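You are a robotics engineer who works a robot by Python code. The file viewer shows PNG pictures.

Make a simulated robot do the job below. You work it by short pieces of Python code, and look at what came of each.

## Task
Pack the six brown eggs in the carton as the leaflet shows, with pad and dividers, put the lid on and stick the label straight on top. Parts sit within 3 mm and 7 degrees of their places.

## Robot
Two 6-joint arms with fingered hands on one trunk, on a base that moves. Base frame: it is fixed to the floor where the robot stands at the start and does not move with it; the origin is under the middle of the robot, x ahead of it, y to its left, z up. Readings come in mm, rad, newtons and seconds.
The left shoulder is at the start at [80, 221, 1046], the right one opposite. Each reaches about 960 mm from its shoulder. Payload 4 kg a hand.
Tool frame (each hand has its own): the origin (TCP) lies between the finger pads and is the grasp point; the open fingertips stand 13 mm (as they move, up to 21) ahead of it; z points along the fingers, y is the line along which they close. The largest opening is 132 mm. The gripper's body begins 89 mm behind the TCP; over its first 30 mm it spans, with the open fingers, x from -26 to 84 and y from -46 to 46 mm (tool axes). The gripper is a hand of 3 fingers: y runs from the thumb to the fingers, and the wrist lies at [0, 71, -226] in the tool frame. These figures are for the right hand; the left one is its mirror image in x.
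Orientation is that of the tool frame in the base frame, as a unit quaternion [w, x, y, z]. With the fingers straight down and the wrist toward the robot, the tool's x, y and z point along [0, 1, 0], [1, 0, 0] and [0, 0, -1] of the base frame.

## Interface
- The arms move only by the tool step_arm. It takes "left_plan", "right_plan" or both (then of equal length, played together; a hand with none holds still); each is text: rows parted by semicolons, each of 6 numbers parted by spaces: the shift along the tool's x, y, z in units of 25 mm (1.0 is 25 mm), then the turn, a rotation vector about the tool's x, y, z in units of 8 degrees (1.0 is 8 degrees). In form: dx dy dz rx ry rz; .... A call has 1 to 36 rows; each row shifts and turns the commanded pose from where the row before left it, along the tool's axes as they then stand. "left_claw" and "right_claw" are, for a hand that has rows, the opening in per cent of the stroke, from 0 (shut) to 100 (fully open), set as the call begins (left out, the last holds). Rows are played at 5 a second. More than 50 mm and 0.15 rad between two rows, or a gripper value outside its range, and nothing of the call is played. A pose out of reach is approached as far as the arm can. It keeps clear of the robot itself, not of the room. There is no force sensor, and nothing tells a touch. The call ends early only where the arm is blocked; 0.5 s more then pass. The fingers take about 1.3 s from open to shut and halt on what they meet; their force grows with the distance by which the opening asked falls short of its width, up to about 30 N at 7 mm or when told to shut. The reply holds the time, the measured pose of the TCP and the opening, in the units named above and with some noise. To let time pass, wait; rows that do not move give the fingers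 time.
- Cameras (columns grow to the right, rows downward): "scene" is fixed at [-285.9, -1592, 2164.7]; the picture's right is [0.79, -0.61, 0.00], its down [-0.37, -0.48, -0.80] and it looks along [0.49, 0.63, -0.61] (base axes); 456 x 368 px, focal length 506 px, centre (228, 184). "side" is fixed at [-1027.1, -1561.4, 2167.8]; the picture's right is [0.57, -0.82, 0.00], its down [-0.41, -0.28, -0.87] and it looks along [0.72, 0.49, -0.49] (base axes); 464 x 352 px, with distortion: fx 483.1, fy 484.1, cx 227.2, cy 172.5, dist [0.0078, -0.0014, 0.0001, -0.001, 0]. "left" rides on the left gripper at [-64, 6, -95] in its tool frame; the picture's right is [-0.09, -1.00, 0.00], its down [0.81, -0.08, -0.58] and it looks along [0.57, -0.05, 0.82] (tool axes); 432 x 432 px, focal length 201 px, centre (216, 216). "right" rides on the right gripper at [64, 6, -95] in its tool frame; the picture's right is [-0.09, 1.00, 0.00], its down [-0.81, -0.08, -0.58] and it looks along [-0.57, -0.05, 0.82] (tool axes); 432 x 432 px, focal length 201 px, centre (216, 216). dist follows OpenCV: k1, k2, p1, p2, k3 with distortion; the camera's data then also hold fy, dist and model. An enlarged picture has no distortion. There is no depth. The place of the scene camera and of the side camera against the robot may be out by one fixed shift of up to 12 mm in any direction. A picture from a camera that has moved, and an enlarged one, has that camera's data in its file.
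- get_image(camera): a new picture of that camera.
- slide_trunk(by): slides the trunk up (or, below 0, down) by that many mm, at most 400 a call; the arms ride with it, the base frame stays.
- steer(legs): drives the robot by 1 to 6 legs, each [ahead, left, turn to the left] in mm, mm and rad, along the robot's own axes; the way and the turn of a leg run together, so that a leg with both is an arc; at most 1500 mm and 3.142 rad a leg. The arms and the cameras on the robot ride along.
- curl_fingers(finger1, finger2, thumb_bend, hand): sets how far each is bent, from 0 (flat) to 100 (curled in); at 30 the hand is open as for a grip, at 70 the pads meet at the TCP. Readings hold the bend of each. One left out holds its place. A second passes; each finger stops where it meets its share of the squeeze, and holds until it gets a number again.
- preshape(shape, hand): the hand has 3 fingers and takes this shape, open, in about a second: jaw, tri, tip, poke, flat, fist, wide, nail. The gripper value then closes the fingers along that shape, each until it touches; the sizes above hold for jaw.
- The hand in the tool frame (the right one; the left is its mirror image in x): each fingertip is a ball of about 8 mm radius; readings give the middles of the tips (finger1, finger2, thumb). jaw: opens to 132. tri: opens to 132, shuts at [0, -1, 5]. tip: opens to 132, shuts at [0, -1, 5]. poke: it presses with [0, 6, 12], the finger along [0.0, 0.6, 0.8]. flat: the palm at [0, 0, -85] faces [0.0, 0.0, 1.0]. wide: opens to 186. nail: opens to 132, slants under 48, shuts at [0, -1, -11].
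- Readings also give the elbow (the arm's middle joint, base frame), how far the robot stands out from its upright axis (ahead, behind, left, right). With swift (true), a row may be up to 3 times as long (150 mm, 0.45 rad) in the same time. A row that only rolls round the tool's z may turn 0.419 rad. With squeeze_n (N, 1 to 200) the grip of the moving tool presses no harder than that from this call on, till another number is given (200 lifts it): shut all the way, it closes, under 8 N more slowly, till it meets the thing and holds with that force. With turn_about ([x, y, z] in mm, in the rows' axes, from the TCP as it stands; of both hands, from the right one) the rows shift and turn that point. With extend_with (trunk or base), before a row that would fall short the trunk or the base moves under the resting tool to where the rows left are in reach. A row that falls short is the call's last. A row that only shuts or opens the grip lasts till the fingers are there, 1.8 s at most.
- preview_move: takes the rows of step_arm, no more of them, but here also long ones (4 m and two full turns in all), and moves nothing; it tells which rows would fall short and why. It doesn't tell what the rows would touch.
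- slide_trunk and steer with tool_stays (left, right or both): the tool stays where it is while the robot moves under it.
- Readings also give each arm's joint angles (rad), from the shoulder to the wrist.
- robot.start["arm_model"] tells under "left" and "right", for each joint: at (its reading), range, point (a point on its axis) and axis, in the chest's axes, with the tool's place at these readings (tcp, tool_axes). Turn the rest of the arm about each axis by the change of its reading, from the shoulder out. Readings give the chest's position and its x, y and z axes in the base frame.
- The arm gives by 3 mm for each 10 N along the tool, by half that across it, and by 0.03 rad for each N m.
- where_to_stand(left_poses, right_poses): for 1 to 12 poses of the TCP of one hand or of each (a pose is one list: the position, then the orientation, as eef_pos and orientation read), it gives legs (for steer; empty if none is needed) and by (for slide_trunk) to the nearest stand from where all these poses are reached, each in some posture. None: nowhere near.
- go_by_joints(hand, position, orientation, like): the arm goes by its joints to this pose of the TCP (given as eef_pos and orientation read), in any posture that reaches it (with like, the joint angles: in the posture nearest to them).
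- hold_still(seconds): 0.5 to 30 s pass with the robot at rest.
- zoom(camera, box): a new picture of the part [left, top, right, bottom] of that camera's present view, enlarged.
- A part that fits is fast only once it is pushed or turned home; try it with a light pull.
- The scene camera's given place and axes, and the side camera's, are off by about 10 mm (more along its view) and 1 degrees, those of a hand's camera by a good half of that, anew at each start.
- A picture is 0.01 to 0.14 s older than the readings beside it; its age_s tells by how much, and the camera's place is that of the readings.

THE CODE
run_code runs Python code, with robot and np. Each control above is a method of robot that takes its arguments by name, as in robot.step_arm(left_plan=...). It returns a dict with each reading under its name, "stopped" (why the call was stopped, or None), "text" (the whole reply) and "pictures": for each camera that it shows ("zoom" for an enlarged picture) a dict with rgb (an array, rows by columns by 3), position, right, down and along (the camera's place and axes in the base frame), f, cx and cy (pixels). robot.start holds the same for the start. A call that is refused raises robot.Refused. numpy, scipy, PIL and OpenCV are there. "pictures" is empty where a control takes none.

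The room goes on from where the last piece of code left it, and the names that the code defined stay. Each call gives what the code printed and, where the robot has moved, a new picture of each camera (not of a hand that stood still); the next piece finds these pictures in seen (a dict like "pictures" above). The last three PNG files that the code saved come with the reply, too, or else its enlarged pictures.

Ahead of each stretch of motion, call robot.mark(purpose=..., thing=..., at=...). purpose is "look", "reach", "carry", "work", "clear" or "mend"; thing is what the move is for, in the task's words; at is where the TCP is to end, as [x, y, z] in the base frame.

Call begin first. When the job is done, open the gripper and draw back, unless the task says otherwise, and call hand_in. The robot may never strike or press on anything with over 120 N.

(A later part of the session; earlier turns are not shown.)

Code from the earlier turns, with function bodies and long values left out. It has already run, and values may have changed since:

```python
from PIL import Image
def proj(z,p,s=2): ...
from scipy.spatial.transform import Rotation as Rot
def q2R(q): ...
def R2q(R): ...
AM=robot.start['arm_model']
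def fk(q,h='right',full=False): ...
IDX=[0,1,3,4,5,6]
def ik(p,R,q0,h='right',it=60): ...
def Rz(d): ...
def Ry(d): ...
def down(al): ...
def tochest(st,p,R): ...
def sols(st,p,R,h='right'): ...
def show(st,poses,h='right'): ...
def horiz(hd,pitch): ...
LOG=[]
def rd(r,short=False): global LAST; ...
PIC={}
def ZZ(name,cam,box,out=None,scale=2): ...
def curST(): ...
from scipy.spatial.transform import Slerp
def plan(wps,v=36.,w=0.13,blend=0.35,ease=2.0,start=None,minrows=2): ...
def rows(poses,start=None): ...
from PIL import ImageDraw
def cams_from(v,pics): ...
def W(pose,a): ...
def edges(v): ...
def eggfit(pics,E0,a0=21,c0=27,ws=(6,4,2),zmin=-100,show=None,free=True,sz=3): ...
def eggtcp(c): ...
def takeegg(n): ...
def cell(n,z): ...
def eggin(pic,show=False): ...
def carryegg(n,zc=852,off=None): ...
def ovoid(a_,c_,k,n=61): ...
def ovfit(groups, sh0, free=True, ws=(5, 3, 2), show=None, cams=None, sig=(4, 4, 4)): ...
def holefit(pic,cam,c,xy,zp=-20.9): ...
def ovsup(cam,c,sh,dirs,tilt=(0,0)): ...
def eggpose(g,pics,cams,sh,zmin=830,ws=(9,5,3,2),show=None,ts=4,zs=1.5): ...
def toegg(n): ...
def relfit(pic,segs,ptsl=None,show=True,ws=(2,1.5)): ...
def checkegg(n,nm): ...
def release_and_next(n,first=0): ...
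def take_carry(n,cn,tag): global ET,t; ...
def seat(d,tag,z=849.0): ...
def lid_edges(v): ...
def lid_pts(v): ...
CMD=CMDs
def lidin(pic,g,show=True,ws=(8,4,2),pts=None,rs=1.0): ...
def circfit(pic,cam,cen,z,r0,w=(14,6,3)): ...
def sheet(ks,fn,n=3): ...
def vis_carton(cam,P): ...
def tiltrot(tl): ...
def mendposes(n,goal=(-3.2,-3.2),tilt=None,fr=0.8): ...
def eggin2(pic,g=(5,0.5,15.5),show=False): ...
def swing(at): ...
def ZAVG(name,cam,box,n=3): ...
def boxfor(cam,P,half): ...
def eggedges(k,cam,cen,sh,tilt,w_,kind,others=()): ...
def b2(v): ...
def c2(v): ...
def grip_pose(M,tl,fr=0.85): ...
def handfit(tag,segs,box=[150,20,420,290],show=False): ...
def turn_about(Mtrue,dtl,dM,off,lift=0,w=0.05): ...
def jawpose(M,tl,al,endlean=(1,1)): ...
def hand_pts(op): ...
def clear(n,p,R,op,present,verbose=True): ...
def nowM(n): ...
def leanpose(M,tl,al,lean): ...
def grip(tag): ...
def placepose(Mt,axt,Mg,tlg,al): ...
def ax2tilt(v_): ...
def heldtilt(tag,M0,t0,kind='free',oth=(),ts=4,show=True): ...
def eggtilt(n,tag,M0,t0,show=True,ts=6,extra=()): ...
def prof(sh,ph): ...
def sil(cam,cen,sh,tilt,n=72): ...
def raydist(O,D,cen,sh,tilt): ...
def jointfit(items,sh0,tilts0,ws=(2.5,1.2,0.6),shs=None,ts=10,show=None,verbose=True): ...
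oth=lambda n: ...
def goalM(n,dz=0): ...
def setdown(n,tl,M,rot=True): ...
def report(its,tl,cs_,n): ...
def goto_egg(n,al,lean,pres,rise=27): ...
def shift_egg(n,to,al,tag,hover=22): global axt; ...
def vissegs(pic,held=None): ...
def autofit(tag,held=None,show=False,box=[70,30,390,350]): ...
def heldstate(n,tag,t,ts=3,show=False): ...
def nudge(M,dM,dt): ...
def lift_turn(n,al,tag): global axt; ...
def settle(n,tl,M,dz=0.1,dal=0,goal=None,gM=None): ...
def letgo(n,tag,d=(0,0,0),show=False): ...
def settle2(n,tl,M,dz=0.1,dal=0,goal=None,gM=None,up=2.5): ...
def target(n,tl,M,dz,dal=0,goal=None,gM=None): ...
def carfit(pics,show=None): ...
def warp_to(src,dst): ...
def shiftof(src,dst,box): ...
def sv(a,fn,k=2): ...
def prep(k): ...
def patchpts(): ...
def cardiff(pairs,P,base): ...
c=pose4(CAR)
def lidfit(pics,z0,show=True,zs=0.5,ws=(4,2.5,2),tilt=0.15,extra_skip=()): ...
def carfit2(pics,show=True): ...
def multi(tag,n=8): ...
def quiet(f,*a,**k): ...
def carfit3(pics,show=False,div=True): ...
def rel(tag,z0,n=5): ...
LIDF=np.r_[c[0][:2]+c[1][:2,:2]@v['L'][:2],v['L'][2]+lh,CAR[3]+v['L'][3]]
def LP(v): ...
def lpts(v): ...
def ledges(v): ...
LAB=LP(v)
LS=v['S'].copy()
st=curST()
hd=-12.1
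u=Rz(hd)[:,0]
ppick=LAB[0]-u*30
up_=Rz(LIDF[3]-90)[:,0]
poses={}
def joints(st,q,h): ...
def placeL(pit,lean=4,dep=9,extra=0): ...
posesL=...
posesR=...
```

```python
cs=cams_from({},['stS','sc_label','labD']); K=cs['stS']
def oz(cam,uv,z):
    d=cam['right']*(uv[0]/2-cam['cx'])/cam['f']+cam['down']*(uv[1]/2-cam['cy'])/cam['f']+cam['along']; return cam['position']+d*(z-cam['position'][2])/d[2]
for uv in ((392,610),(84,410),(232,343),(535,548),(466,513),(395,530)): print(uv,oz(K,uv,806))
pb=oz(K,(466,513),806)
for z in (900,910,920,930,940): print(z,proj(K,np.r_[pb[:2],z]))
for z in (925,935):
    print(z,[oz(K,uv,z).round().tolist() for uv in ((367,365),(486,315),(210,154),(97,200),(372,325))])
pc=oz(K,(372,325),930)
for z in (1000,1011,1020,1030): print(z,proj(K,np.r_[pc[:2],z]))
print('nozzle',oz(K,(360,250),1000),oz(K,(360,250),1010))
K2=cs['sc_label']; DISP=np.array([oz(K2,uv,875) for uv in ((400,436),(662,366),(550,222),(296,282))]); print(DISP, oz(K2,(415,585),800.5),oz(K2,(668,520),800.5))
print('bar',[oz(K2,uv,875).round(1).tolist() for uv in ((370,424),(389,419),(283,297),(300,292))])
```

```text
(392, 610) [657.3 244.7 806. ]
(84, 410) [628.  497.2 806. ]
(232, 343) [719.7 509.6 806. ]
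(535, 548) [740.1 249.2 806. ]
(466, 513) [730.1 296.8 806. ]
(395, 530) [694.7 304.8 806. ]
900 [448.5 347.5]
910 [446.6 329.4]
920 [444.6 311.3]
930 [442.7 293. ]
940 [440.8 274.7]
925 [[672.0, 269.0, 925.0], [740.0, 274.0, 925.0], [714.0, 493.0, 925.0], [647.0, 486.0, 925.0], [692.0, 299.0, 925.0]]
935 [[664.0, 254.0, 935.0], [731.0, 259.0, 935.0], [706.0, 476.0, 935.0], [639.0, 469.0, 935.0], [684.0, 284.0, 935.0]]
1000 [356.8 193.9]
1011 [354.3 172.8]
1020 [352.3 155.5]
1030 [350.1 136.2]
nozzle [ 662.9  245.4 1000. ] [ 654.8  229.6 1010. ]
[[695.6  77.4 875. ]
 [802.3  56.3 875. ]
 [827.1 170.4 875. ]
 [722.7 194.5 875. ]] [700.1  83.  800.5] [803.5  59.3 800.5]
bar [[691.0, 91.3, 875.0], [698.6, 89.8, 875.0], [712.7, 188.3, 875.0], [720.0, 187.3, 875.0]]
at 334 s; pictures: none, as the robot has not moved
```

```python
CMDL=[np.array(LAST['left_eef_pos'],float),q2R(LAST['left_orientation'])]
# average the resting left readings
Ls=[l for l in LOG[-40:] if 'left_eef_pos' in l]
CMDL=[np.mean([l['left_eef_pos'] for l in Ls],0),Rot.from_matrix([q2R(l['left_orientation']) for l in Ls]).mean().as_matrix()]
print(CMDL)
def resample(po,start,n):
    P=[tuple(start)]+list(po); t=np.arange(len(P)); sl=Slerp(t,Rot.from_matrix([a[1] for a in P])); ps=np.array([a[0] for a in P])
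    return [(np.array([np.interp(x,t,ps[:,k]) for k in range(3)]),sl(x).as_matrix()) for x in np.linspace(0,len(P)-1,n+1)[1:]]
def boxd(p,cen,yaw,half):
    q=np.abs(Rz(yaw).T@(p-np.array(cen)))-np.array(half); return np.linalg.norm(np.maximum(q,0))+min(q.max(),0)
def segd(p,a,b):
    a=np.array(a,float); b=np.array(b,float); t=np.clip((p-a)@(b-a)/((b-a)@(b-a)),0,1); return np.linalg.norm(p-a-t*(b-a))
DC=DISP.mean(0)
OBS={'table':lambda p:p[2]-800.5 if p[0]>480 else 999,'disp':lambda p:boxd(p,[DC[0]+1,DC[1]+2,837.5],-12.1,[54,60,37.5]),'bar':lambda p:boxd(p,W(LAB,(-12,0,-2.5)),-12.1,[4,50,1.5]),
 'shelf':lambda p:boxd(p,[693,380,865],6.5,[45,125,65]),'pump':lambda p:min(segd(p,(695,303,1003),(660,240,1000))-14,segd(p,(695,303,1003),(695,303,920))-24),
 'lid':lambda p:boxd(p,[LIDF[0],LIDF[1],LIDF[2]-32],LIDF[3],[53.8,78,32]),'wall':lambda p:83.0-(c[1].T@(p-c[0]))[0]}
def spheres(p,R,q,h,op,st):
    s=1 if h=='right' else -1; y=op/2+8.3; j=min(op/2+34,61+op*0.06)
    T=[('f',(12,y,5),8.3),('f',(-12,y,5),8.3),('t',(0,-y,4),8.3),('fd',(12,(y+j)/2+1,-15),9.5),('fd',(-12,(y+j)/2+1,-15),9.5),('td',(0,-(y+j)/2-1,-15),9.5),('fm',(12,j,-43),13),('fm',(-12,j,-43),13),('tm',(0,-j,-43),13),('body',(0,5,-120),48),('cam',(s*68,6,-97),22),('neck',(0,35,-175),42)]
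    S=[(n,p+R@np.array(a,float),r) for n,a,r in T]; J=joints(st,q,h)
    S+=[('wrist',J[5],65),('w7',J[6],48)]+[('fore',J[4]+(J[5]-J[4])*f,50) for f in (0,.25,.5,.75)]+[('elbow',J[3],75)]
    return S
def check(po,h='left',op=20,st=None,other=None,q0=None,verbose=True):
    st=st or curST(); q=np.array(LAST[h+'_joint angles']) if q0 is None else q0; rg=np.array(AM[h]['range']); best={}; mg=(999,)
    for i,(p,R) in enumerate(po):
        q,e=ik(*tochest(st,p,R),q,h); mm=np.minimum(q[IDX]-rg[IDX,0],rg[IDX,1]-q[IDX]); mg=min(mg,(round(np.degrees(mm.min())) if e<1e-3 else -99,int(mm.argmin()),i))
        for n,P,r in spheres(p,R,q,h,op[i] if np.ndim(op) else op,st):
            for k,f in OBS.items():
                d=f(P)-r
                if d<best.get(k,(1e9,))[0]: best[k]=(round(float(d)),n,i)
            for n2,P2,r2 in (other or []):
                d=np.linalg.norm(P-P2)-r-r2
                if d<best.get('other',(1e9,))[0]: best['other']=(round(float(d)),n,n2,i)
    if verbose: print(h,len(po),'rows; joint margin',mg,'q',np.degrees(q[IDX]).round().tolist(),best)
    return q
def rd2(r):
    rd(r,short=True); R=q2R(r['left_orientation'])
    print('  L p',r['left_eef_pos'],'err',np.array(r['left_eef_pos'])-CMDL[0],np.degrees(Rot.from_matrix(R@CMDL[1].T).as_rotvec()).round(2).tolist(),'w',r['left_gripper_width'],'q',np.degrees(r['left_joint angles']).round().tolist(),'tips',r['left_fingertips'],'chest',r['chest position'])
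    print('  R err',np.array(r['right_eef_pos'])-CMD[0],np.degrees(Rot.from_matrix(q2R(r['right_orientation'])@CMD[1].T).as_rotvec()).round(2).tolist())
def play(poL=None,poR=None,lc=None,rc=None,squeeze=None,**kw):
    global CMD,CMDL
    a=dict(kw); n=max(len(poL or []),len(poR or [])); assert n<=36
    if poL: poL=list(poL)+[poL[-1]]*(n-len(poL)); a['left_plan']='; '.join(rows(poL,CMDL))
    if poR: poR=list(poR)+[poR[-1]]*(n-len(poR)); a['right_plan']='; '.join(rows(poR,CMD))
    if lc is not None: a['left_claw']=float(lc)
    if rc is not None: a['right_claw']=float(rc)
    if squeeze is not None: a['squeeze_n']=float(squeeze)
    r=robot.step_arm(**a)
    if poL: CMDL=list(poL[-1])
    if poR: CMD=list(poR[-1])
    rd2(r)
    if r['stopped']: print(r['text'][:400])
    return r
DZ=80
Rpk=horiz(hd,1); ppick=LAB[0]-u*31+[0,0,-0.4]; ppre=ppick-u*42
po1=plan([(np.array([520,250,975.]),Rot.from_matrix([CMDL[1],Rpk]).mean([.35,.65]).as_matrix()),(ppre+[0,0,DZ],Rpk)],start=CMDL)
q1=check(po1,op=np.linspace(132,26,len(po1)))
st2=(st[0],st[1],st[2],st[3]-DZ)
q2=check([(ppre,Rpk),(ppick,Rpk)],op=26,st=st2,q0=q1)
Rw=CMD[1]; pw=CMD[0]+c[1]@np.array([-10,-60,0])+[0,0,47]
qr=check([(pw,Rw)],'right',112,st2); SR=spheres(pw,Rw,qr,'right',112,st2)
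ph,Rh=placeL(21,extra=14)
po2=plan([(ppick-u*10+[0,0,6],Rpk,5),(ppick-u*14+[0,0,40],horiz(hd,3),18),(np.array([715,70,950.]),horiz(-22,10)),(np.array([795,-5,950.]),horiz(-42,16)),(np.array([870,-55,938.]),horiz(-68,20)),(ph+[0,0,10],Rh,22),(ph,Rh,8)],start=(ppick,Rpk))
q3=check(po2,op=0,st=st2,q0=q2,other=SR)
q4=check([placeL(21)],op=0,st=st2,q0=q3,other=SR)
```

```text
[array([441.9, 390.3, 974.6]), array([[-0.4,  0.9,  0.2],
       [ 0.9,  0.3,  0.4],
       [ 0.3,  0.3, -0.9]])]
left 15 rows; joint margin (8, 4, 0) q [16.0, -34.0, 103.0, 53.0, -46.0, -80.0] {'table': (94, 'tm', 13), 'disp': (77, 't', 14), 'bar': (71, 't', 14), 'shelf': (81, 't', 12), 'pump': (43, 'f', 11), 'lid': (282, 't', 14), 'wall': (301, 'f', 14)}
left 2 rows; joint margin (32, 1, 0) q [4.0, -30.0, 101.0, 47.0, -39.0, -67.0] {'table': (16, 'tm', 1), 'disp': (12, 't', 1), 'bar': (13, 't', 1), 'shelf': (75, 'fm', 1), 'pump': (82, 'fm', 1), 'lid': (233, 'f', 1), 'wall': (261, 'f', 1)}
right 1 rows; joint margin (1, 5, 0) q [5.0, 0.0, 106.0, -6.0, -66.0, -171.0] {'table': (83, 'f', 0), 'disp': (224, 'f', 0), 'bar': (293, 'fd', 0), 'shelf': (423, 'body', 0), 'pump': (399, 'wrist', 0), 'lid': (20, 't', 0), 'wall': (12, 'tm', 0)}
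left 20 rows; joint margin (29, 2, 7) q [-24.0, 32.0, 49.0, 29.0, -77.0, -85.0] {'table': (30, 'tm', 0), 'disp': (12, 't', 0), 'bar': (5, 't', 0), 'shelf': (75, 'fm', 0), 'pump': (56, 'wrist', 10), 'lid': (15, 'tm', 19), 'wall': (19, 'wrist', 19), 'other': (61, 'fd', 'body', 17)}
left 1 rows; joint margin (40, 4, 0) q [-24.0, 33.0, 45.0, 30.0, -75.0, -87.0] {'table': (65, 'tm', 0), 'disp': (74, 'cam', 0), 'bar': (153, 'fore', 0), 'shelf': (161, 'fore', 0), 'pump': (96, 'fore', 0), 'lid': (1, 'tm', 0), 'wall': (19, 'wrist', 0), 'other': (71, 'f', 't', 0)}
at 334 s; pictures: none, as the robot has not moved
```

```python
c0,Rc=CMD[0].copy(),CMD[1].copy()
Rw=down(172); pw=c0+c[1]@np.array([-12,-62,0])+[0,0,52]
poR=[(c0+[0,0,1.0],Rc),(c0+[0,0,2.0],Rc)]+plan([(c0+[0,0,12],Rc,8),(c0+[0,0,42],Rc,14),(pw,Rw,16)],start=(c0+[0,0,2.0],Rc),ease=1.4)
po1=plan([(np.array([505,245,970.]),Rot.from_matrix([CMDL[1],Rpk]).mean([.35,.65]).as_matrix()),(ppre+[0,0,DZ],Rpk)],start=CMDL)
qr=check(poR,'right',112); check([poR[-1]],'right',112,st2,q0=qr); check(po1,op=np.linspace(132,26,len(po1)))
pv=robot.preview_move(left_plan='; '.join(rows(po1,CMDL))); print(pv['text'][:400])
robot.mark(purpose='reach',thing='label',at=[round(float(x),1) for x in ppick])
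r=play(po1,poR,lc=20,rc=85)
```

```text
right 11 rows; joint margin (13, 5, 5) q [2.0, 0.0, 93.0, -20.0, -58.0, -148.0] {'table': (37, 'f', 0), 'disp': (161, 'fm', 0), 'bar': (238, 'fm', 1), 'shelf': (357, 'wrist', 1), 'pump': (337, 'wrist', 1), 'lid': (2, 'f', 3), 'wall': (2, 'tm', 4)}
right 1 rows; joint margin (19, 5, 0) q [2.0, 1.0, 106.0, -18.0, -71.0, -153.0] {'table': (88, 'f', 0), 'disp': (210, 'f', 0), 'bar': (280, 'fd', 0), 'shelf': (414, 'fm', 0), 'pump': (385, 'wrist', 0), 'lid': (25, 't', 0), 'wall': (16, 'tm', 0)}
left 15 rows; joint margin (8, 4, 0) q [16.0, -34.0, 103.0, 53.0, -46.0, -80.0] {'table': (94, 'tm', 13), 'disp': (77, 't', 14), 'bar': (71, 't', 14), 'shelf': (83, 't', 12), 'pump': (46, 'f', 12), 'lid': (282, 't', 14), 'wall': (301, 'f', 14)}
left hand would fall short: row 2, 3, 4, 5, 6, 7, 8, 9, 10, 11, 12, 13, 14, 15 (row 2: the arm would meet the robot's body; short by 14.0 mm and 0.087 rad; the last pose is in reach with the trunk moved by 50.0 mm; with extend_with the robot looks for a place from which the rows are in reach)
left fingertips at the last pose, as now bent (base frame): [[650.0, 138.0, 1030.0], [655.0, 161.0, 1030.0
t 335.2 stopped None p [919.3, -113.4, 851.2] alpha -171.9 z [-0.001, -0.007, -1.0] w 109.8
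  L p [443.5, 385.4, 975.5] err [-202.6  233.5   19.9] [10.06, 69.64, 43.27] w 68.2 q [34.0, -24.0, 0.0, 126.0, -27.0, -107.0, -34.0] tips [[-12.3, 42.8, 5.0], [11.8, 42.5, 5.1], [0.4, -42.2, 4.5]] chest [333.0, -111.9, 1520.3]
  R err [  4.3  61.9 -50.8] [-0.4, 0.11, 16.11]
at 335 s; pictures: scene, right, left, side
```

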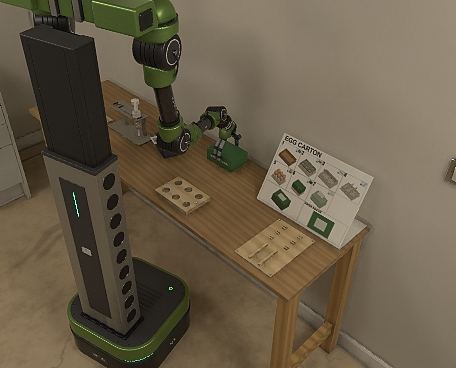

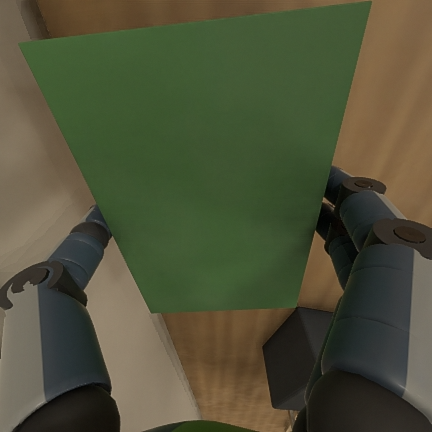

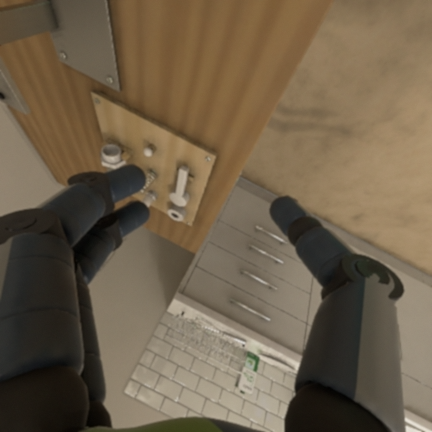

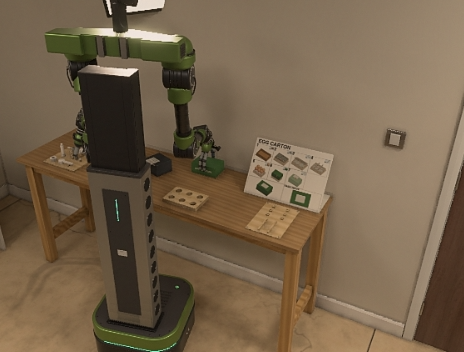

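```python
print(r['text'][:900]); print(pv['text'])
CMD=list(poR[1]); CMDL=[np.array(r['left_eef_pos'],float),q2R(r['left_orientation'])]
def P7(p,R): return [float(x) for x in np.r_[p,R2q(R)]]
def longrows(poses,start):
    p,R=start; out=[]
    for p2,R2 in poses:
        d=R.T@(p2-p); rv=Rot.from_matrix(R.T@R2).as_rotvec(); out.append(' '.join('%.4f'%x for x in np.r_[d/25,np.degrees(rv)/8])); p,R=p2,R2
    return '; '.join(out)
Lp=[(ppre,Rpk),(ppick,Rpk),(np.array([715,70,950.]),horiz(-22,10)),placeL(25,extra=15),placeL(25)]
Rp_=[(pw,Rw),(LIDF[:3]+up_*44+[0,0,14],down(172))]
for a,b in ((Lp,Rp_),(Lp[:2],None),(Lp[1:2],None),(Lp[2:],Rp_)):
    kw=dict(left_poses=[P7(*x) for x in a]); 
    if b: kw['right_poses']=[P7(*x) for x in b]
    print(robot.where_to_stand(**kw)['text'][:400])
```

```text
time_s: 335.2
left_eef_pos: [443.5, 385.4, 975.5]
left_orientation: [-0.037, 0.551, 0.797, 0.247]
left_gripper_width: 68.2
left_shape: jaw
left_bend: [49.0, 49.0, 50.0]
left_fingertips: [[-12.3, 42.8, 5.0], [11.8, 42.5, 5.1], [0.4, -42.2, 4.5]]
left_joint angles: [0.585, -0.419, 0.0, 2.203, -0.466, -1.874, -0.59]
left_elbow: [259.1, 26.4, 1163.1]
left hand out of reach, approached as far as the arm can: row 2 (row 2: the arm would meet the robot's body; short by 15.0 mm and 0.087 rad)
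right_eef_pos: [919.3, -113.4, 851.2]
right_orientation: [0.003, 0.755, -0.655, 0.002]
right_gripper_width: 109.8
right_shape: jaw
right_bend: [36.0, 36.0, 37.0]
right_fingertips: [[11.9, 64.2, 5.0], [-12.4, 64.6, 4.9], [0.9, -65.1, 4.6]]
right_joint angles: [-0.068, 0.065, 0.0, 1.408, -0.262, -0.815, -2.738]
right_elbow: [541.8, -263.4, 1147.8]
left joints allow a turn about the tool's z of: [0.0, -3.142]

left hand would fall short: row 2, 3, 4, 5, 6, 7, 8, 9, 10, 11, 12, 13, 14, 15 (row 2: the arm would meet the robot's body; short by 14.0 mm and 0.087 rad; the last pose is in reach with the trunk moved by 50.0 mm; with extend_with the robot looks for a place from which the rows are in reach)
left fingertips at the last pose, as now bent (base frame): [[650.0, 138.0, 1030.0], [655.0, 161.0, 1030.0], [649.0, 150.0, 881.0]]
legs: [[75.0, 0.0, 0.0], [0.0, 0.0, -0.262]]
by: -100.0
legs: [[75.0, 75.0, 0.0]]
by: 0.0
legs: []
by: -100.0
legs: [[0.0, 0.0, -0.262]]
by: -200.0
at 336 s; pictures: scene, left, side
```

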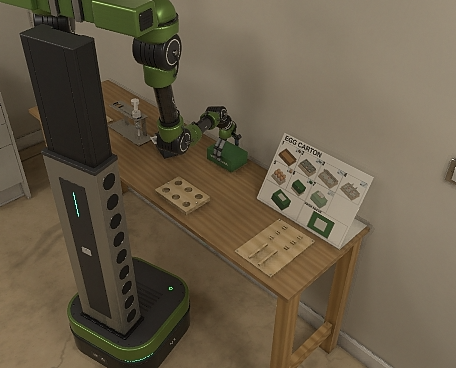

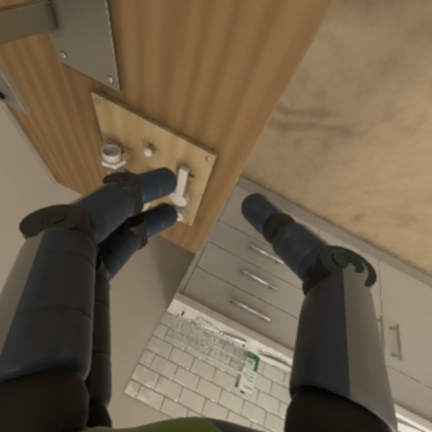

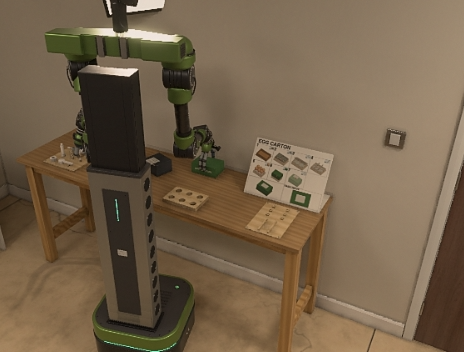

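```python
def pickL(dl,dep=9.5,pit=1,back=0):
    R=horiz(hd+dl,pit); pinch=LAB[0]-u*(40-dep)+[0,0,-0.4]
    return pinch-R@np.array([0,-0.5,4.5])-R[:,2]*back,R
def lab_in_tool(dl,dep=9.5,lean=4):
    p,R=pickL(dl,dep,pit=-lean); return R.T@(LAB[0]-p),R.T@Rz(hd)
def labgoal(phi,lift=0):
    Rl_=Rz(LIDF[3]-90)@Ry(phi); far=LIDF[:3]+up_*40+[0,0,0.8+lift]
    return far-Rl_[:,0]*40,Rl_
def toolfor(G_,T): R=G_[1]@T[1].T; return G_[0]-R@T[0],R
def chestel(q,h='left'): return fk(q,h,True)[2][3].round()
print(Ry(20)[:,0])
for dl in (15,20,25,30):
  T=lab_in_tool(dl)
  for DZ in (60,90):
    st2=(st[0],st[1],st[2],st[3]-DZ); out=[]
    for nm_,(p_,R_) in (('pre',pickL(dl,back=40)),('pick',pickL(dl)),('place',toolfor(labgoal(30),T))):
        s=sols(st2,p_,R_,'left')
        out.append((nm_,np.degrees(s[0][0][IDX]).round().astype(int).tolist(),chestel(s[0][0]).tolist()) if s else (nm_,None))
    print(dl,DZ,out)
    if s: check([toolfor(labgoal(30),T)],op=0,st=st2,q0=s[0][0])
```

```text
[ 0.9  0.  -0.3]
15 60 [('pre', [-17, -37, 100, 3, -15, -3], [-109.0, 279.0, -322.0]), ('pick', [-17, -32, 98, 2, -18, -2], [-79.0, 270.0, -339.0]), ('place', [-27, 21, 64, 20, -69, -69], [231.0, 143.0, -335.0])]
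left 1 rows; joint margin (46, 4, 0) q [-27.0, 21.0, 64.0, 20.0, -69.0, -69.0] {'table': (76, 'tm', 0), 'disp': (68, 'body', 0), 'bar': (146, 'fore', 0), 'shelf': (169, 'fore', 0), 'pump': (107, 'fore', 0), 'lid': (13, 'tm', 0), 'wall': (63, 'f', 0)}
15 90 [('pre', [-17, -39, 107, 2, -19, -3], [-121.0, 282.0, -314.0]), ('pick', [-17, -34, 105, 1, -22, -2], [-91.0, 274.0, -332.0]), ('place', [-27, 20, 70, 20, -74, -67], [227.0, 145.0, -337.0])]
left 1 rows; joint margin (41, 4, 0) q [-27.0, 20.0, 70.0, 20.0, -74.0, -67.0] {'table': (76, 'tm', 0), 'disp': (68, 'body', 0), 'bar': (135, 'fore', 0), 'shelf': (158, 'fore', 0), 'pump': (100, 'fore', 0), 'lid': (13, 'tm', 0), 'wall': (63, 'f', 0)}
20 60 [('pre', [-31, -37, 100, -41, -21, 51], [-87.0, 321.0, -324.0]), ('pick', [-26, -32, 98, -28, -21, 35], [-69.0, 292.0, -339.0]), ('place', [-28, 18, 68, 18, -66, -64], [213.0, 148.0, -344.0])]
left 1 rows; joint margin (49, 4, 0) q [-28.0, 18.0, 68.0, 18.0, -66.0, -64.0] {'table': (76, 'tm', 0), 'disp': (63, 'body', 0), 'bar': (140, 'fore', 0), 'shelf': (169, 'fore', 0), 'pump': (109, 'fore', 0), 'lid': (12, 'tm', 0), 'wall': (64, 'f', 0)}
20 90 [('pre', [-31, -39, 107, -35, -24, 44], [-98.0, 328.0, -315.0]), ('pick', [-26, -34, 105, -24, -25, 30], [-80.0, 298.0, -333.0]), ('place', [-28, 17, 74, 17, -71, -62], [210.0, 150.0, -346.0])]
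left 1 rows; joint margin (44, 4, 0) q [-28.0, 17.0, 74.0, 17.0, -71.0, -62.0] {'table': (76, 'tm', 0), 'disp': (63, 'body', 0), 'bar': (129, 'fore', 0), 'shelf': (159, 'fore', 0), 'pump': (103, 'fore', 0), 'lid': (12, 'tm', 0), 'wall': (64, 'f', 0)}
25 60 [('pre', [-43, -35, 100, -53, -33, 73], [-57.0, 348.0, -328.0]), ('pick', [-34, -31, 98, -44, -28, 58], [-53.0, 309.0, -342.0]), ('place', [-30, 15, 72, 15, -62, -58], [197.0, 153.0, -351.0])]
left 1 rows; joint margin (53, 4, 0) q [-30.0, 15.0, 72.0, 15.0, -62.0, -58.0] {'table': (75, 'tm', 0), 'disp': (60, 'body', 0), 'bar': (133, 'w7', 0), 'shelf': (172, 'fore', 0), 'pump': (114, 'fore', 0), 'lid': (11, 'tm', 0), 'wall': (64, 'f', 0)}
25 90 [('pre', [-43, -38, 106, -48, -36, 67], [-66.0, 356.0, -320.0]), ('pick', [-34, -33, 104, -39, -32, 52], [-63.0, 316.0, -336.0]), ('place', [-30, 15, 78, 14, -67, -57], [194.0, 155.0, -352.0])]
left 1 rows; joint margin (48, 4, 0) q [-30.0, 15.0, 78.0, 14.0, -67.0, -57.0] {'table': (75, 'tm', 0), 'disp': (60, 'body', 0), 'bar': (126, 'fore', 0), 'shelf': (163, 'fore', 0), 'pump': (109, 'fore', 0), 'lid': (11, 'tm', 0), 'wall': (64, 'f', 0)}
30 60 [('pre', [-52, -33, 99, -55, -44, 83], [-29.0, 357.0, -334.0]), ('pick', [-40, -29, 97, -50, -37, 70], [-36.0, 318.0, -346.0]), ('place', [-31, 13, 74, 12, -58, -52], [182.0, 158.0, -357.0])]
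left 1 rows; joint margin (57, 4, 0) q [-31.0, 13.0, 74.0, 12.0, -58.0, -52.0] {'table': (74, 'tm', 0), 'disp': (58, 'body', 0), 'bar': (125, 'w7', 0), 'shelf': (177, 'fore', 0), 'pump': (122, 'fore', 0), 'lid': (10, 'tm', 0), 'wall': (64, 'f', 0)}
30 90 [('pre', [-52, -35, 106, -51, -46, 78], [-37.0, 367.0, -328.0]), ('pick', [-40, -31, 104, -46, -40, 65], [-45.0, 326.0, -340.0]), ('place', [-31, 12, 80, 11, -64, -51], [179.0, 160.0, -358.0])]
left 1 rows; joint margin (51, 4, 0) q [-31.0, 12.0, 80.0, 11.0, -64.0, -51.0] {'table': (74, 'tm', 0), 'disp': (58, 'body', 0), 'bar': (124, 'fore', 0), 'shelf': (168, 'fore', 0), 'pump': (117, 'fore', 0), 'lid': (10, 'tm', 0), 'wall': (64, 'f', 0)}
at 336 s; pictures: none, as the robot has not moved
```

```python
DL=25; st=curST()
ppk,Rpk=pickL(DL,dep=11,pit=1); ppre=ppk-Rpk[:,2]*40
qa=np.array(LAST['left_joint angles']); qb=sols(st,ppre,Rpk,'left')[0][0]; print(np.degrees(qb).round())
def FK(q,h='left'):
    p_,R_=fk(q,h); return Rz(st[2])@p_+[st[0],st[1],st[3]],Rz(st[2])@R_
for f in np.linspace(0,1,9):
    q=qa+(qb-qa)*f; p_,R_=FK(q); print('%.2f'%f,p_.round(),R_[:,2].round(2).tolist(),chestel(q))
mid=[FK(qa+(qb-qa)*f) for f in (0.2,0.4,0.6,0.8)]
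po1=plan([(m[0],m[1]) for m in mid]+[(ppre,Rpk)],start=CMDL)
q1=check(po1,op=26)
pv=robot.preview_move(left_plan='; '.join(rows(po1,CMDL))); print(pv['text'][:600])
T=lab_in_tool(DL,11)
pv=robot.preview_move(left_plan=longrows(po1[::2]+[(ppre,Rpk),(ppk,Rpk),(ppk-u*14+[0,0,40],Rpk),(np.array([730,60,950.]),horiz(-5,10)),(np.array([820,-20,945.]),horiz(-30,18)),toolfor(labgoal(28,25),T),toolfor(labgoal(28),T)],CMDL)); print(pv['text'][:600])
print(toolfor(labgoal(28),T))
```

```text
[-43. -30.   0.  85. -66. -28.  88.]
0.00 [443. 384. 976.] [0.21, 0.44, -0.87] [ -19.  156. -358.]
0.12 [475. 402. 963.] [0.23, 0.61, -0.76] [ -33.  171. -356.]
0.25 [515. 406. 957.] [0.32, 0.73, -0.61] [ -44.  189. -355.]
0.38 [560. 393. 953.] [0.45, 0.78, -0.44] [ -52.  210. -353.]
0.50 [602. 361. 949.] [0.59, 0.75, -0.28] [ -57.  232. -352.]
0.62 [636. 314. 941.] [0.73, 0.67, -0.15] [ -57.  255. -350.]
0.75 [656. 256. 927.] [0.84, 0.54, -0.05] [ -54.  279. -348.]
0.88 [660. 194. 906.] [0.92, 0.39, -0.01] [ -46.  303. -346.]
1.00 [646. 133. 877.] [0.97, 0.22, -0.02] [ -34.  325. -344.]
left 17 rows; joint margin (9, 4, 0) q [-43.0, -30.0, 85.0, -66.0, -28.0, 88.0] {'table': (17, 'tm', 16), 'disp': (49, 'f', 16), 'bar': (41, 'f', 16), 'shelf': (2, 't', 11), 'pump': (10, 'f', 9), 'lid': (254, 'f', 16), 'wall': (277, 'f', 11)}
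left hand would fall short: row 1, 2, 3, 4, 5, 6, 7, 8, 9, 10, 11, 12, 13, 14, 15, 16, 17 (row 1: the arm would meet the robot's body; short by 6.0 mm and 0.035 rad; another posture of the arm reaches the last pose; with extend_with the robot looks for a place from which the rows are in reach)
left fingertips at the last pose, as now bent (base frame): [[654.0, 122.0, 900.0], [649.0, 146.0, 900.0], [649.0, 134.0, 851.0]]
left hand would fall short: row 1, 2, 3, 4, 5, 6, 7, 8, 9, 10, 11, 12, 13, 14, 15, 16 (row 1: the arm would meet the robot's body; short by 6.0 mm and 0.035 rad; another posture of the arm reaches the last pose; with extend_with the robot looks for a place from which the rows are in reach)
left fingertips at the last pose, as now bent (base frame): [[905.0, -110.0, 916.0], [926.0, -99.0, 921.0], [913.0, -83.0, 874.0]]
(array([913.2, -88.4, 899.3]), array([[ 0.8,  0. ,  0.5],
       [ 0.5, -0.4, -0.8],
       [ 0.2,  0.9, -0.4]]))
at 336 s; pictures: scene, side
```

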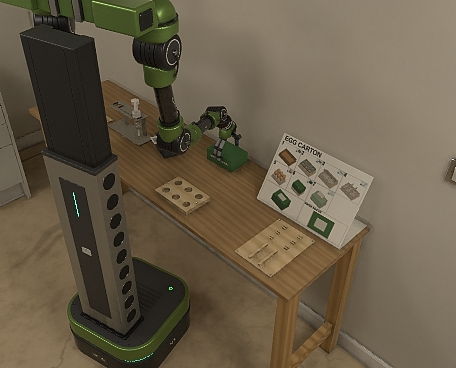

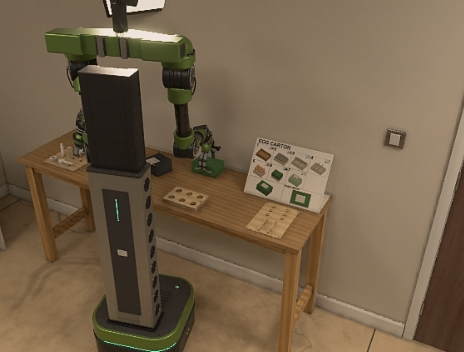

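```python
qs=[np.radians([14,-22,0,122,-30,-102,-22]),np.radians([-10,-23,0,112,-38,-88,5]),np.radians([-30,-27,0,99,-50,-62,45])]
for q in qs: p_,R_=FK(q); print(p_.round(),R_[:,2].round(2).tolist(),chestel(q))
po1=plan([FK(q) for q in qs]+[(ppre,Rpk)],start=CMDL)
q1=check(po1,op=26)
pv=robot.preview_move(left_plan='; '.join(rows(po1,CMDL))); print(pv['text'][:400])
pv=robot.preview_move(left_plan=longrows(po1[::2]+[(ppre,Rpk),(ppk,Rpk),(ppk-u*14+[0,0,40],Rpk),(np.array([730,60,950.]),horiz(-5,10)),(np.array([820,-20,945.]),horiz(-30,18)),toolfor(labgoal(28,25),T),toolfor(labgoal(28),T)],CMDL)); print(pv['text'][:400])
print(np.array([a[0] for a in po1]).round())
```

```text
[535. 372. 974.] [0.34, 0.51, -0.79] [ -23.  195. -362.]
[621. 320. 951.] [0.55, 0.62, -0.56] [ -31.  240. -360.]
[662. 237. 926.] [0.83, 0.52, -0.19] [ -39.  289. -351.]
left 17 rows; joint margin (8, 4, 0) q [-43.0, -30.0, 85.0, -66.0, -28.0, 88.0] {'table': (17, 'tm', 16), 'disp': (49, 'f', 16), 'bar': (41, 'f', 16), 'shelf': (3, 't', 10), 'pump': (-3, 'fm', 7), 'lid': (254, 'f', 16), 'wall': (271, 'f', 10)}
left hand would fall short: row 1, 2, 3, 4, 5, 6, 7, 8, 9, 10, 11, 12, 13, 14, 15, 16, 17 (row 1: the arm would meet the robot's body; short by 9.0 mm and 0.017 rad; another posture of the arm reaches the last pose; with extend_with the robot looks for a place from which the rows are in reach)
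left fingertips at the last pose, as now bent (base frame): [[654.0, 123.0, 901.0], [649.0, 146.0, 901.0]
left hand would fall short: row 1, 2, 3, 4, 5, 6, 7, 8, 9, 10, 11, 12, 13, 14, 15, 16 (row 1: the arm would meet the robot's body; short by 9.0 mm and 0.017 rad; another posture of the arm reaches the last pose; with extend_with the robot looks for a place from which the rows are in reach)
left fingertips at the last pose, as now bent (base frame): [[905.0, -110.0, 915.0], [925.0, -99.0, 920.0], [
[[452. 384. 975.]
 [476. 381. 975.]
 [510. 375. 974.]
 [542. 365. 971.]
 [571. 350. 964.]
 [599. 333. 957.]
 [620. 315. 950.]
 [633. 295. 944.]
 [643. 275. 938.]
 [653. 255. 932.]
 [659. 235. 925.]
 [658. 215. 916.]
 [655. 194. 906.]
 [652. 173. 896.]
 [649. 153. 886.]
 [647. 138. 879.]
 [646. 133. 877.]]
at 336 s; pictures: scene, side
```

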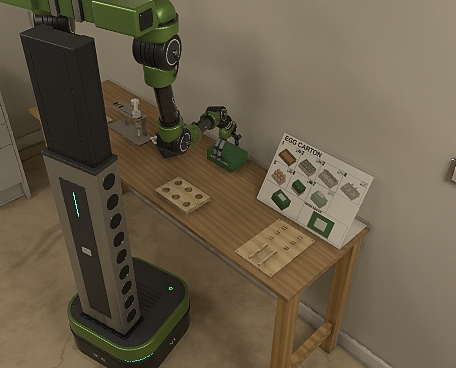

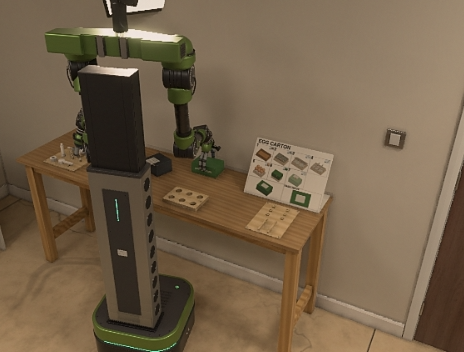

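```python
def pvw(poses,start=None):
    t=robot.preview_move(left_plan=longrows(poses,start or CMDL))['text']; return t.split('\n')[0][:230]
print('zero',pvw([(CMDL[0],CMDL[1])]))
for d in ([30,0,0],[-30,0,0],[0,30,0],[0,-30,0],[0,0,30],[0,0,-30],[60,0,0],[40,-20,0]):
    p_=CMDL[0]+d; q,e=ik(*tochest(st,p_,CMDL[1]),qa,'left'); print(d,chestel(q),np.degrees(q[IDX]).round(),pvw([(p_,CMDL[1])]))
for q in qs+[qb]: print(chestel(q),pvw([FK(q)]))
```

```text
zero every row is in reach
[30, 0, 0] [  -7.  175. -364.] [  28.  -21.  124.  -26. -111.  -29.] every row is in reach
[-30, 0, 0] [ -22.  135. -353.] [  40.  -26.  128.  -27. -104.  -40.] left hand would fall short: row 1 (row 1: the arm would meet the robot's body; short by 30.0 mm and 0.0 rad; no clear posture reaches the last pose from here; it does with the base 100.0 mm ahead and 0.0 to the left; it does with 
[0, 30, 0] [   7.  166. -366.] [  38.  -20.  123.  -27. -107.  -38.] every row is in reach
[0, -30, 0] [ -45.  153. -350.] [  29.  -28.  128.  -26. -108.  -29.] left hand would fall short: row 1 (row 1: the arm would meet the robot's body; short by 30.0 mm and 0.0 rad; no clear posture reaches the last pose from here; it does with the base 71.0 mm ahead and 71.0 to the left; it does with 
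[0, 0, 30] [ -14.  159. -360.] [  34.  -23.  131.  -28. -112.  -37.] every row is in reach
[0, 0, -30] [ -19.  155. -358.] [  34.  -24.  121.  -26. -103.  -32.] left hand would fall short: row 1 (row 1: the arm would meet the robot's body; short by 30.0 mm and 0.0 rad; the last pose is in reach with the trunk moved by -50.0 mm; with extend_with the robot looks for a place from which the r
[60, 0, 0] [   9.  191. -369.] [  23.  -17.  121.  -26. -114.  -25.] every row is in reach
[40, -20, 0] [ -18.  180. -362.] [  23.  -22.  125.  -26. -113.  -24.] every row is in reach
[ -23.  195. -362.] left hand would fall short: row 1 (row 1: the arm would meet the robot's body; short by 93.0 mm and 0.244 rad; another posture of the arm reaches the last pose; with extend_with the robot looks for a place from which the rows are 
[ -31.  240. -360.] left hand would fall short: row 1 (row 1: the arm would meet the robot's body; short by 190.0 mm and 0.576 rad; another posture of the arm reaches the last pose; with extend_with the robot looks for a place from which the rows are
[ -39.  289. -351.] left hand would fall short: row 1 (row 1: the arm would meet the robot's body; short by 268.0 mm and 0.977 rad; another posture of the arm reaches the last pose; with extend_with the robot looks for a place from which the rows are
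[ -34.  325. -344.] left hand would fall short: row 1 (row 1: the arm would meet the robot's body; short by 338.0 mm and 1.257 rad; another posture of the arm reaches the last pose; with extend_with the robot looks for a place from which the rows are
at 336 s; pictures: scene, side
```

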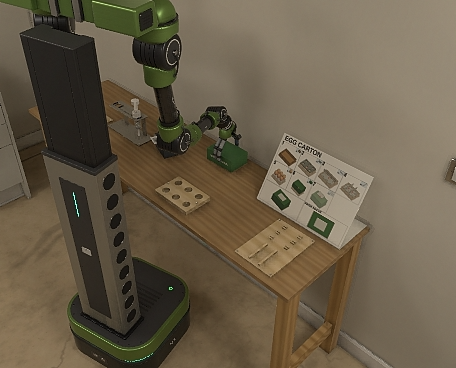

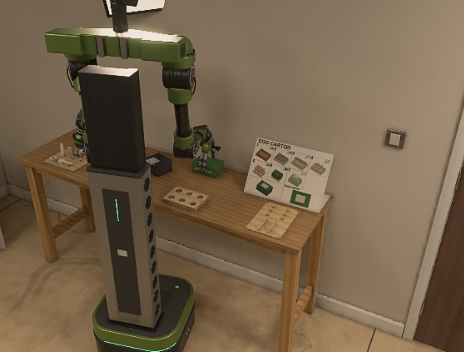

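```python
sl=Slerp([0,1],Rot.from_matrix([CMDL[1],Rpk]))
def elpath(po):
    q=qa.copy(); E=[]
    for p_,R_ in po: q,e=ik(*tochest(st,p_,R_),q,'left'); E.append(chestel(q)[:2].astype(int).tolist()+[int(np.degrees(q[5]))])
    return E
cands={'A':[((488,380,970),0),((548,300,945),.15),((590,200,915),.45),((625,145,888),.85)],
       'B':[((495,378,968),0),((560,300,945),.1),((595,200,915),.35),((620,145,890),.75)],
       'C':[((490,380,965),0),((550,290,930),.05),((580,200,905),.3),((612,145,888),.7)]}
PO={}
for k,Wp in cands.items():
    po=plan([(np.array(p_,float),sl(f).as_matrix()) for p_,f in Wp]+[(ppre,Rpk)],start=CMDL); PO[k]=po
    check(po,op=26); print(elpath(po)); print(k,robot.preview_move(left_plan='; '.join(rows(po,CMDL)))['text'].split('\n')[0][:300])
```

```text
left 15 rows; joint margin (5, 4, 1) q [-43.0, -30.0, 85.0, -66.0, -28.0, 88.0] {'table': (17, 'tm', 14), 'disp': (49, 'f', 14), 'bar': (41, 'f', 14), 'shelf': (61, 'f', 7), 'pump': (50, 'fm', 6), 'lid': (254, 'f', 14), 'wall': (306, 'f', 14)}
[[-16, 162, -108], [-13, 174, -109], [-19, 184, -109], [-35, 191, -107], [-51, 203, -103], [-70, 218, -96], [-89, 240, -87], [-96, 270, -78], [-95, 296, -68], [-91, 314, -58], [-81, 329, -49], [-66, 339, -41], [-49, 338, -34], [-38, 329, -29], [-34, 325, -28]]
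A every row is in reach
left 16 rows; joint margin (4, 4, 2) q [-43.0, -30.0, 85.0, -66.0, -28.0, 88.0] {'table': (17, 'tm', 15), 'disp': (49, 'f', 15), 'bar': (41, 'f', 15), 'shelf': (53, 'f', 6), 'pump': (36, 'fm', 6), 'lid': (254, 'f', 15), 'wall': (306, 'f', 15)}
[[-16, 162, -108], [-12, 176, -110], [-11, 188, -111], [-20, 198, -110], [-28, 209, -108], [-42, 222, -104], [-59, 240, -97], [-69, 264, -90], [-74, 286, -81], [-77, 305, -71], [-74, 323, -60], [-64, 338, -51], [-53, 343, -43], [-44, 338, -34], [-37, 329, -29], [-34, 325, -28]]
B every row is in reach
left 16 rows; joint margin (4, 4, 2) q [-43.0, -30.0, 85.0, -66.0, -28.0, 88.0] {'table': (17, 'tm', 15), 'disp': (49, 'f', 15), 'bar': (41, 'f', 15), 'shelf': (64, 'fd', 6), 'pump': (50, 'fm', 6), 'lid': (254, 'f', 15), 'wall': (306, 'f', 15)}
[[-16, 162, -108], [-12, 176, -109], [-14, 188, -110], [-23, 199, -110], [-29, 212, -110], [-41, 227, -106], [-59, 247, -98], [-70, 272, -90], [-74, 295, -80], [-76, 314, -71], [-70, 332, -61], [-59, 344, -52], [-50, 346, -44], [-43, 339, -35], [-36, 330, -29], [-34, 325, -28]]
C every row is in reach
at 336 s; pictures: scene, side
```

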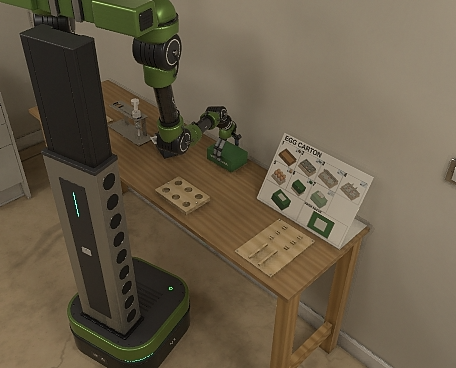

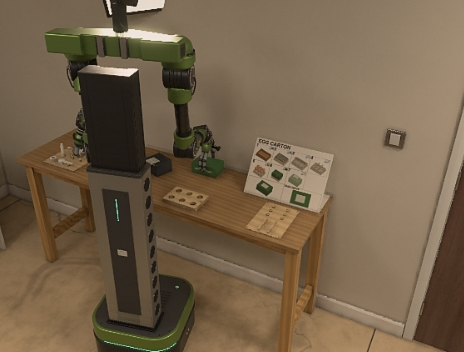

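```python
po1=PO['C']
t_=robot.preview_move(left_plan=longrows(po1+[(ppk,Rpk),(ppk-u*14+[0,0,40],Rpk),(np.array([730,60,950.]),horiz(-5,10)),(np.array([820,-20,945.]),horiz(-30,18)),toolfor(labgoal(28,25),T),toolfor(labgoal(28),T)],CMDL))['text']; print(t_[:300])
assert t_.startswith('every row')
c0,Rc=CMD[0].copy(),CMD[1].copy()
poR=plan([(c0+[0,0,10],Rc,8),(c0+[0,0,40],Rc,14),(pw,Rw,16)],ease=1.4)
check(poR,'right',110)
robot.mark(purpose='reach',thing='label',at=[round(float(x),1) for x in ppk])
r=play(po1,poR,lc=20)
ZZ('preL','left',[0,0,432,432],out='a.png'); ZZ('preS','scene',[133,112,193,160],out='b.png'); ZZ('preR','right',[0,0,432,432],out='c.png')
```

```text
every row is in reach
left fingertips at the last pose, as now bent (base frame): [[905.0, -110.0, 916.0], [925.0, -99.0, 920.0], [913.0, -82.0, 874.0]]
right 9 rows; joint margin (13, 5, 3) q [2.0, -0.0, 93.0, -20.0, -58.0, -148.0] {'table': (41, 'f', 0), 'disp': (162, 'fm', 0), 'bar': (238, 'fm', 0), 'shelf': (358, 'wrist', 0), 'pump': (337, 'wrist', 0), 'lid': (1, 'f', 1), 'wall': (2, 'tm', 2)}
t 340.1 stopped None p [915.1, -173.6, 902.9] alpha 172.1 z [-0.002, -0.001, -1.0] w 109.5
  L p [645.0, 132.5, 877.2] err [-0.8 -0.2  0.3] [0.3, -0.1, -0.21] w 26.0 q [-43.0, -30.0, 0.0, 85.0, -67.0, -28.0, 88.0] tips [[-12.1, 20.5, 5.1], [11.6, 21.2, 5.5], [0.4, -22.6, 4.1]] chest [332.9, -112.0, 1520.3]
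  R err [0.1 1.7 0.9] [-0.08, 0.09, 0.13]
at 340 s; pictures: scene, right, left, side, a.png, b.png, c.png
```

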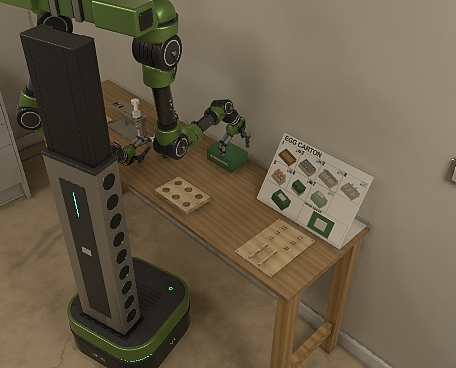

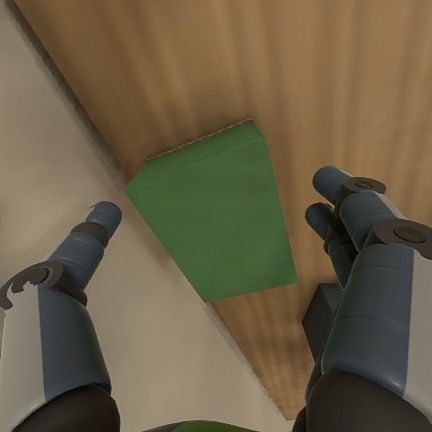

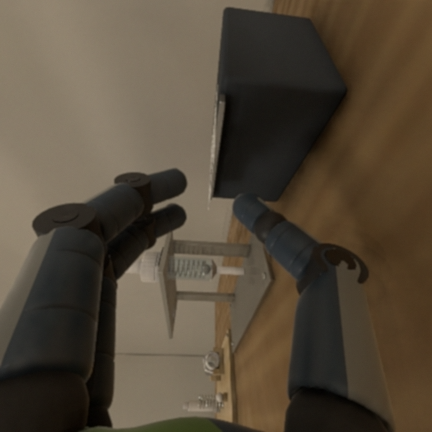

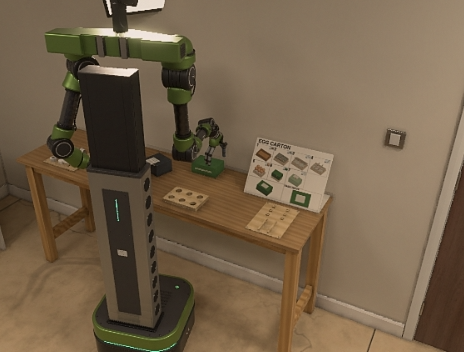

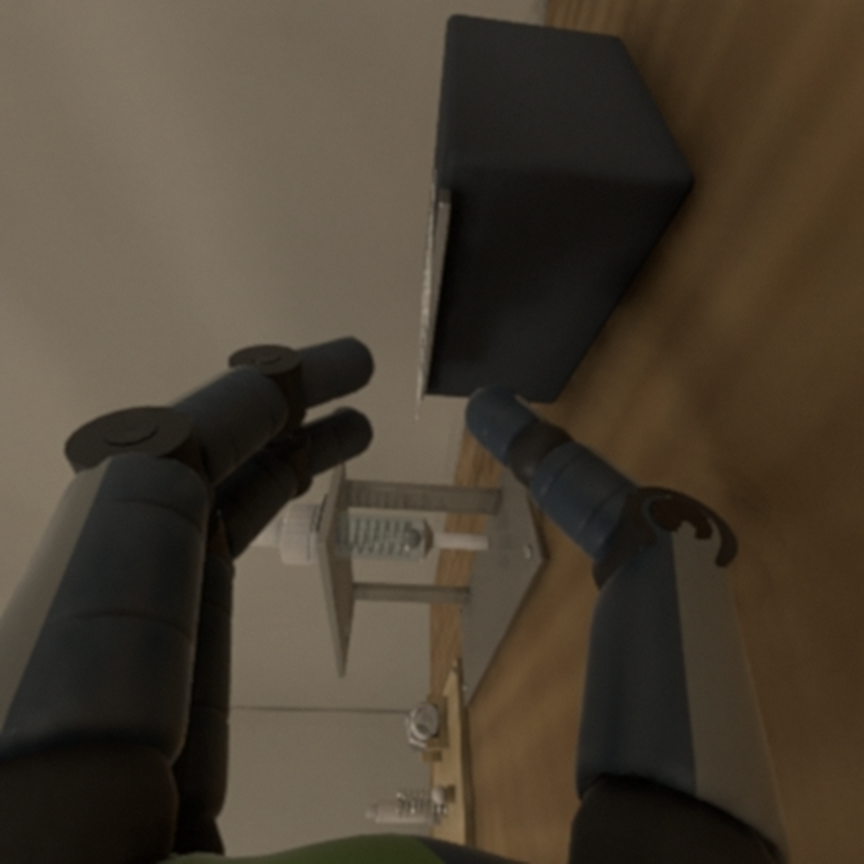

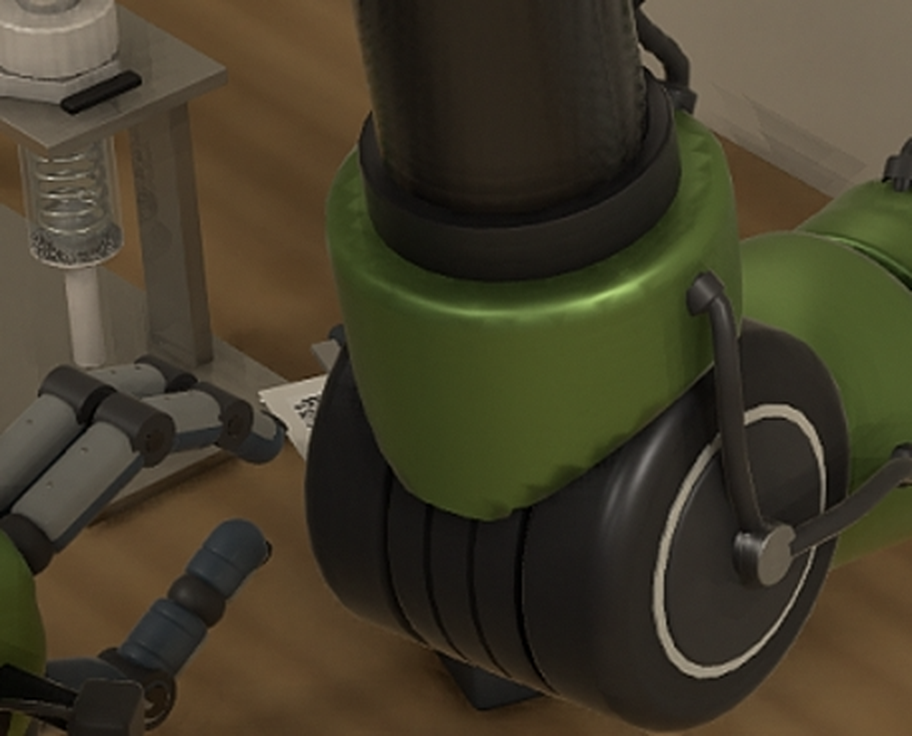

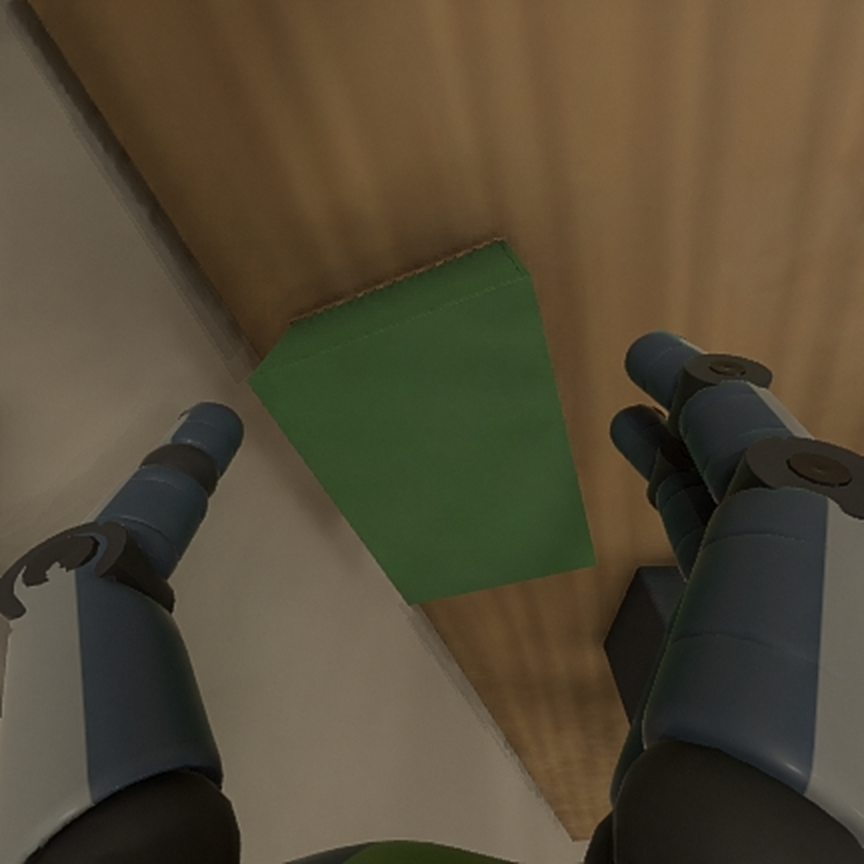

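```python
ZZ('preL2','left',[150,70,290,230]); ZZ('preS2','scene',[128,126,168,158])
def rawcam(k): return PIC[k]
def overlay(k,cam,circles=(),lines=(),fn='a.png',gain=1.5):
    im=Image.fromarray(np.clip(PIC[k]['rgb']*gain,0,255).astype(np.uint8)); im=im.resize((im.width*2,im.height*2),Image.LANCZOS); dr=ImageDraw.Draw(im)
    for P,r_ in circles:
        uv=proj(cam,P); rr=2*cam['f']*r_/np.linalg.norm(P-cam['position']); dr.ellipse([uv[0]-rr,uv[1]-rr,uv[0]+rr,uv[1]+rr],outline=(255,255,0))
    for A_,B_ in lines: dr.line([tuple(proj(cam,A_)),tuple(proj(cam,B_))],fill=(0,255,255))
    im.save(fn)
def rect(pose,a,b,z=0):
    C_=[W(pose,(sx*a,sy*b,z)) for sx,sy in ((-1,-1),(1,-1),(1,1),(-1,1))]; return [(C_[i],C_[(i+1)%4]) for i in range(4)]
def tipsL(p_=None,R_=None):
    p_=np.array(LAST['left_eef_pos']) if p_ is None else p_; R_=q2R(LAST['left_orientation']) if R_ is None else R_
    return [(p_+R_@np.array(t_),8.3) for t_ in LAST['left_fingertips']]
overlay('preL2',PIC['preL2'],tipsL(),rect(LAB,*LS),'a.png',2.0)
overlay('preS2',cams_from({},['preS2'])['preS2'],tipsL(),rect(LAB,*LS),'b.png')
```

```text
at 340 s; pictures: a.png, b.png
```

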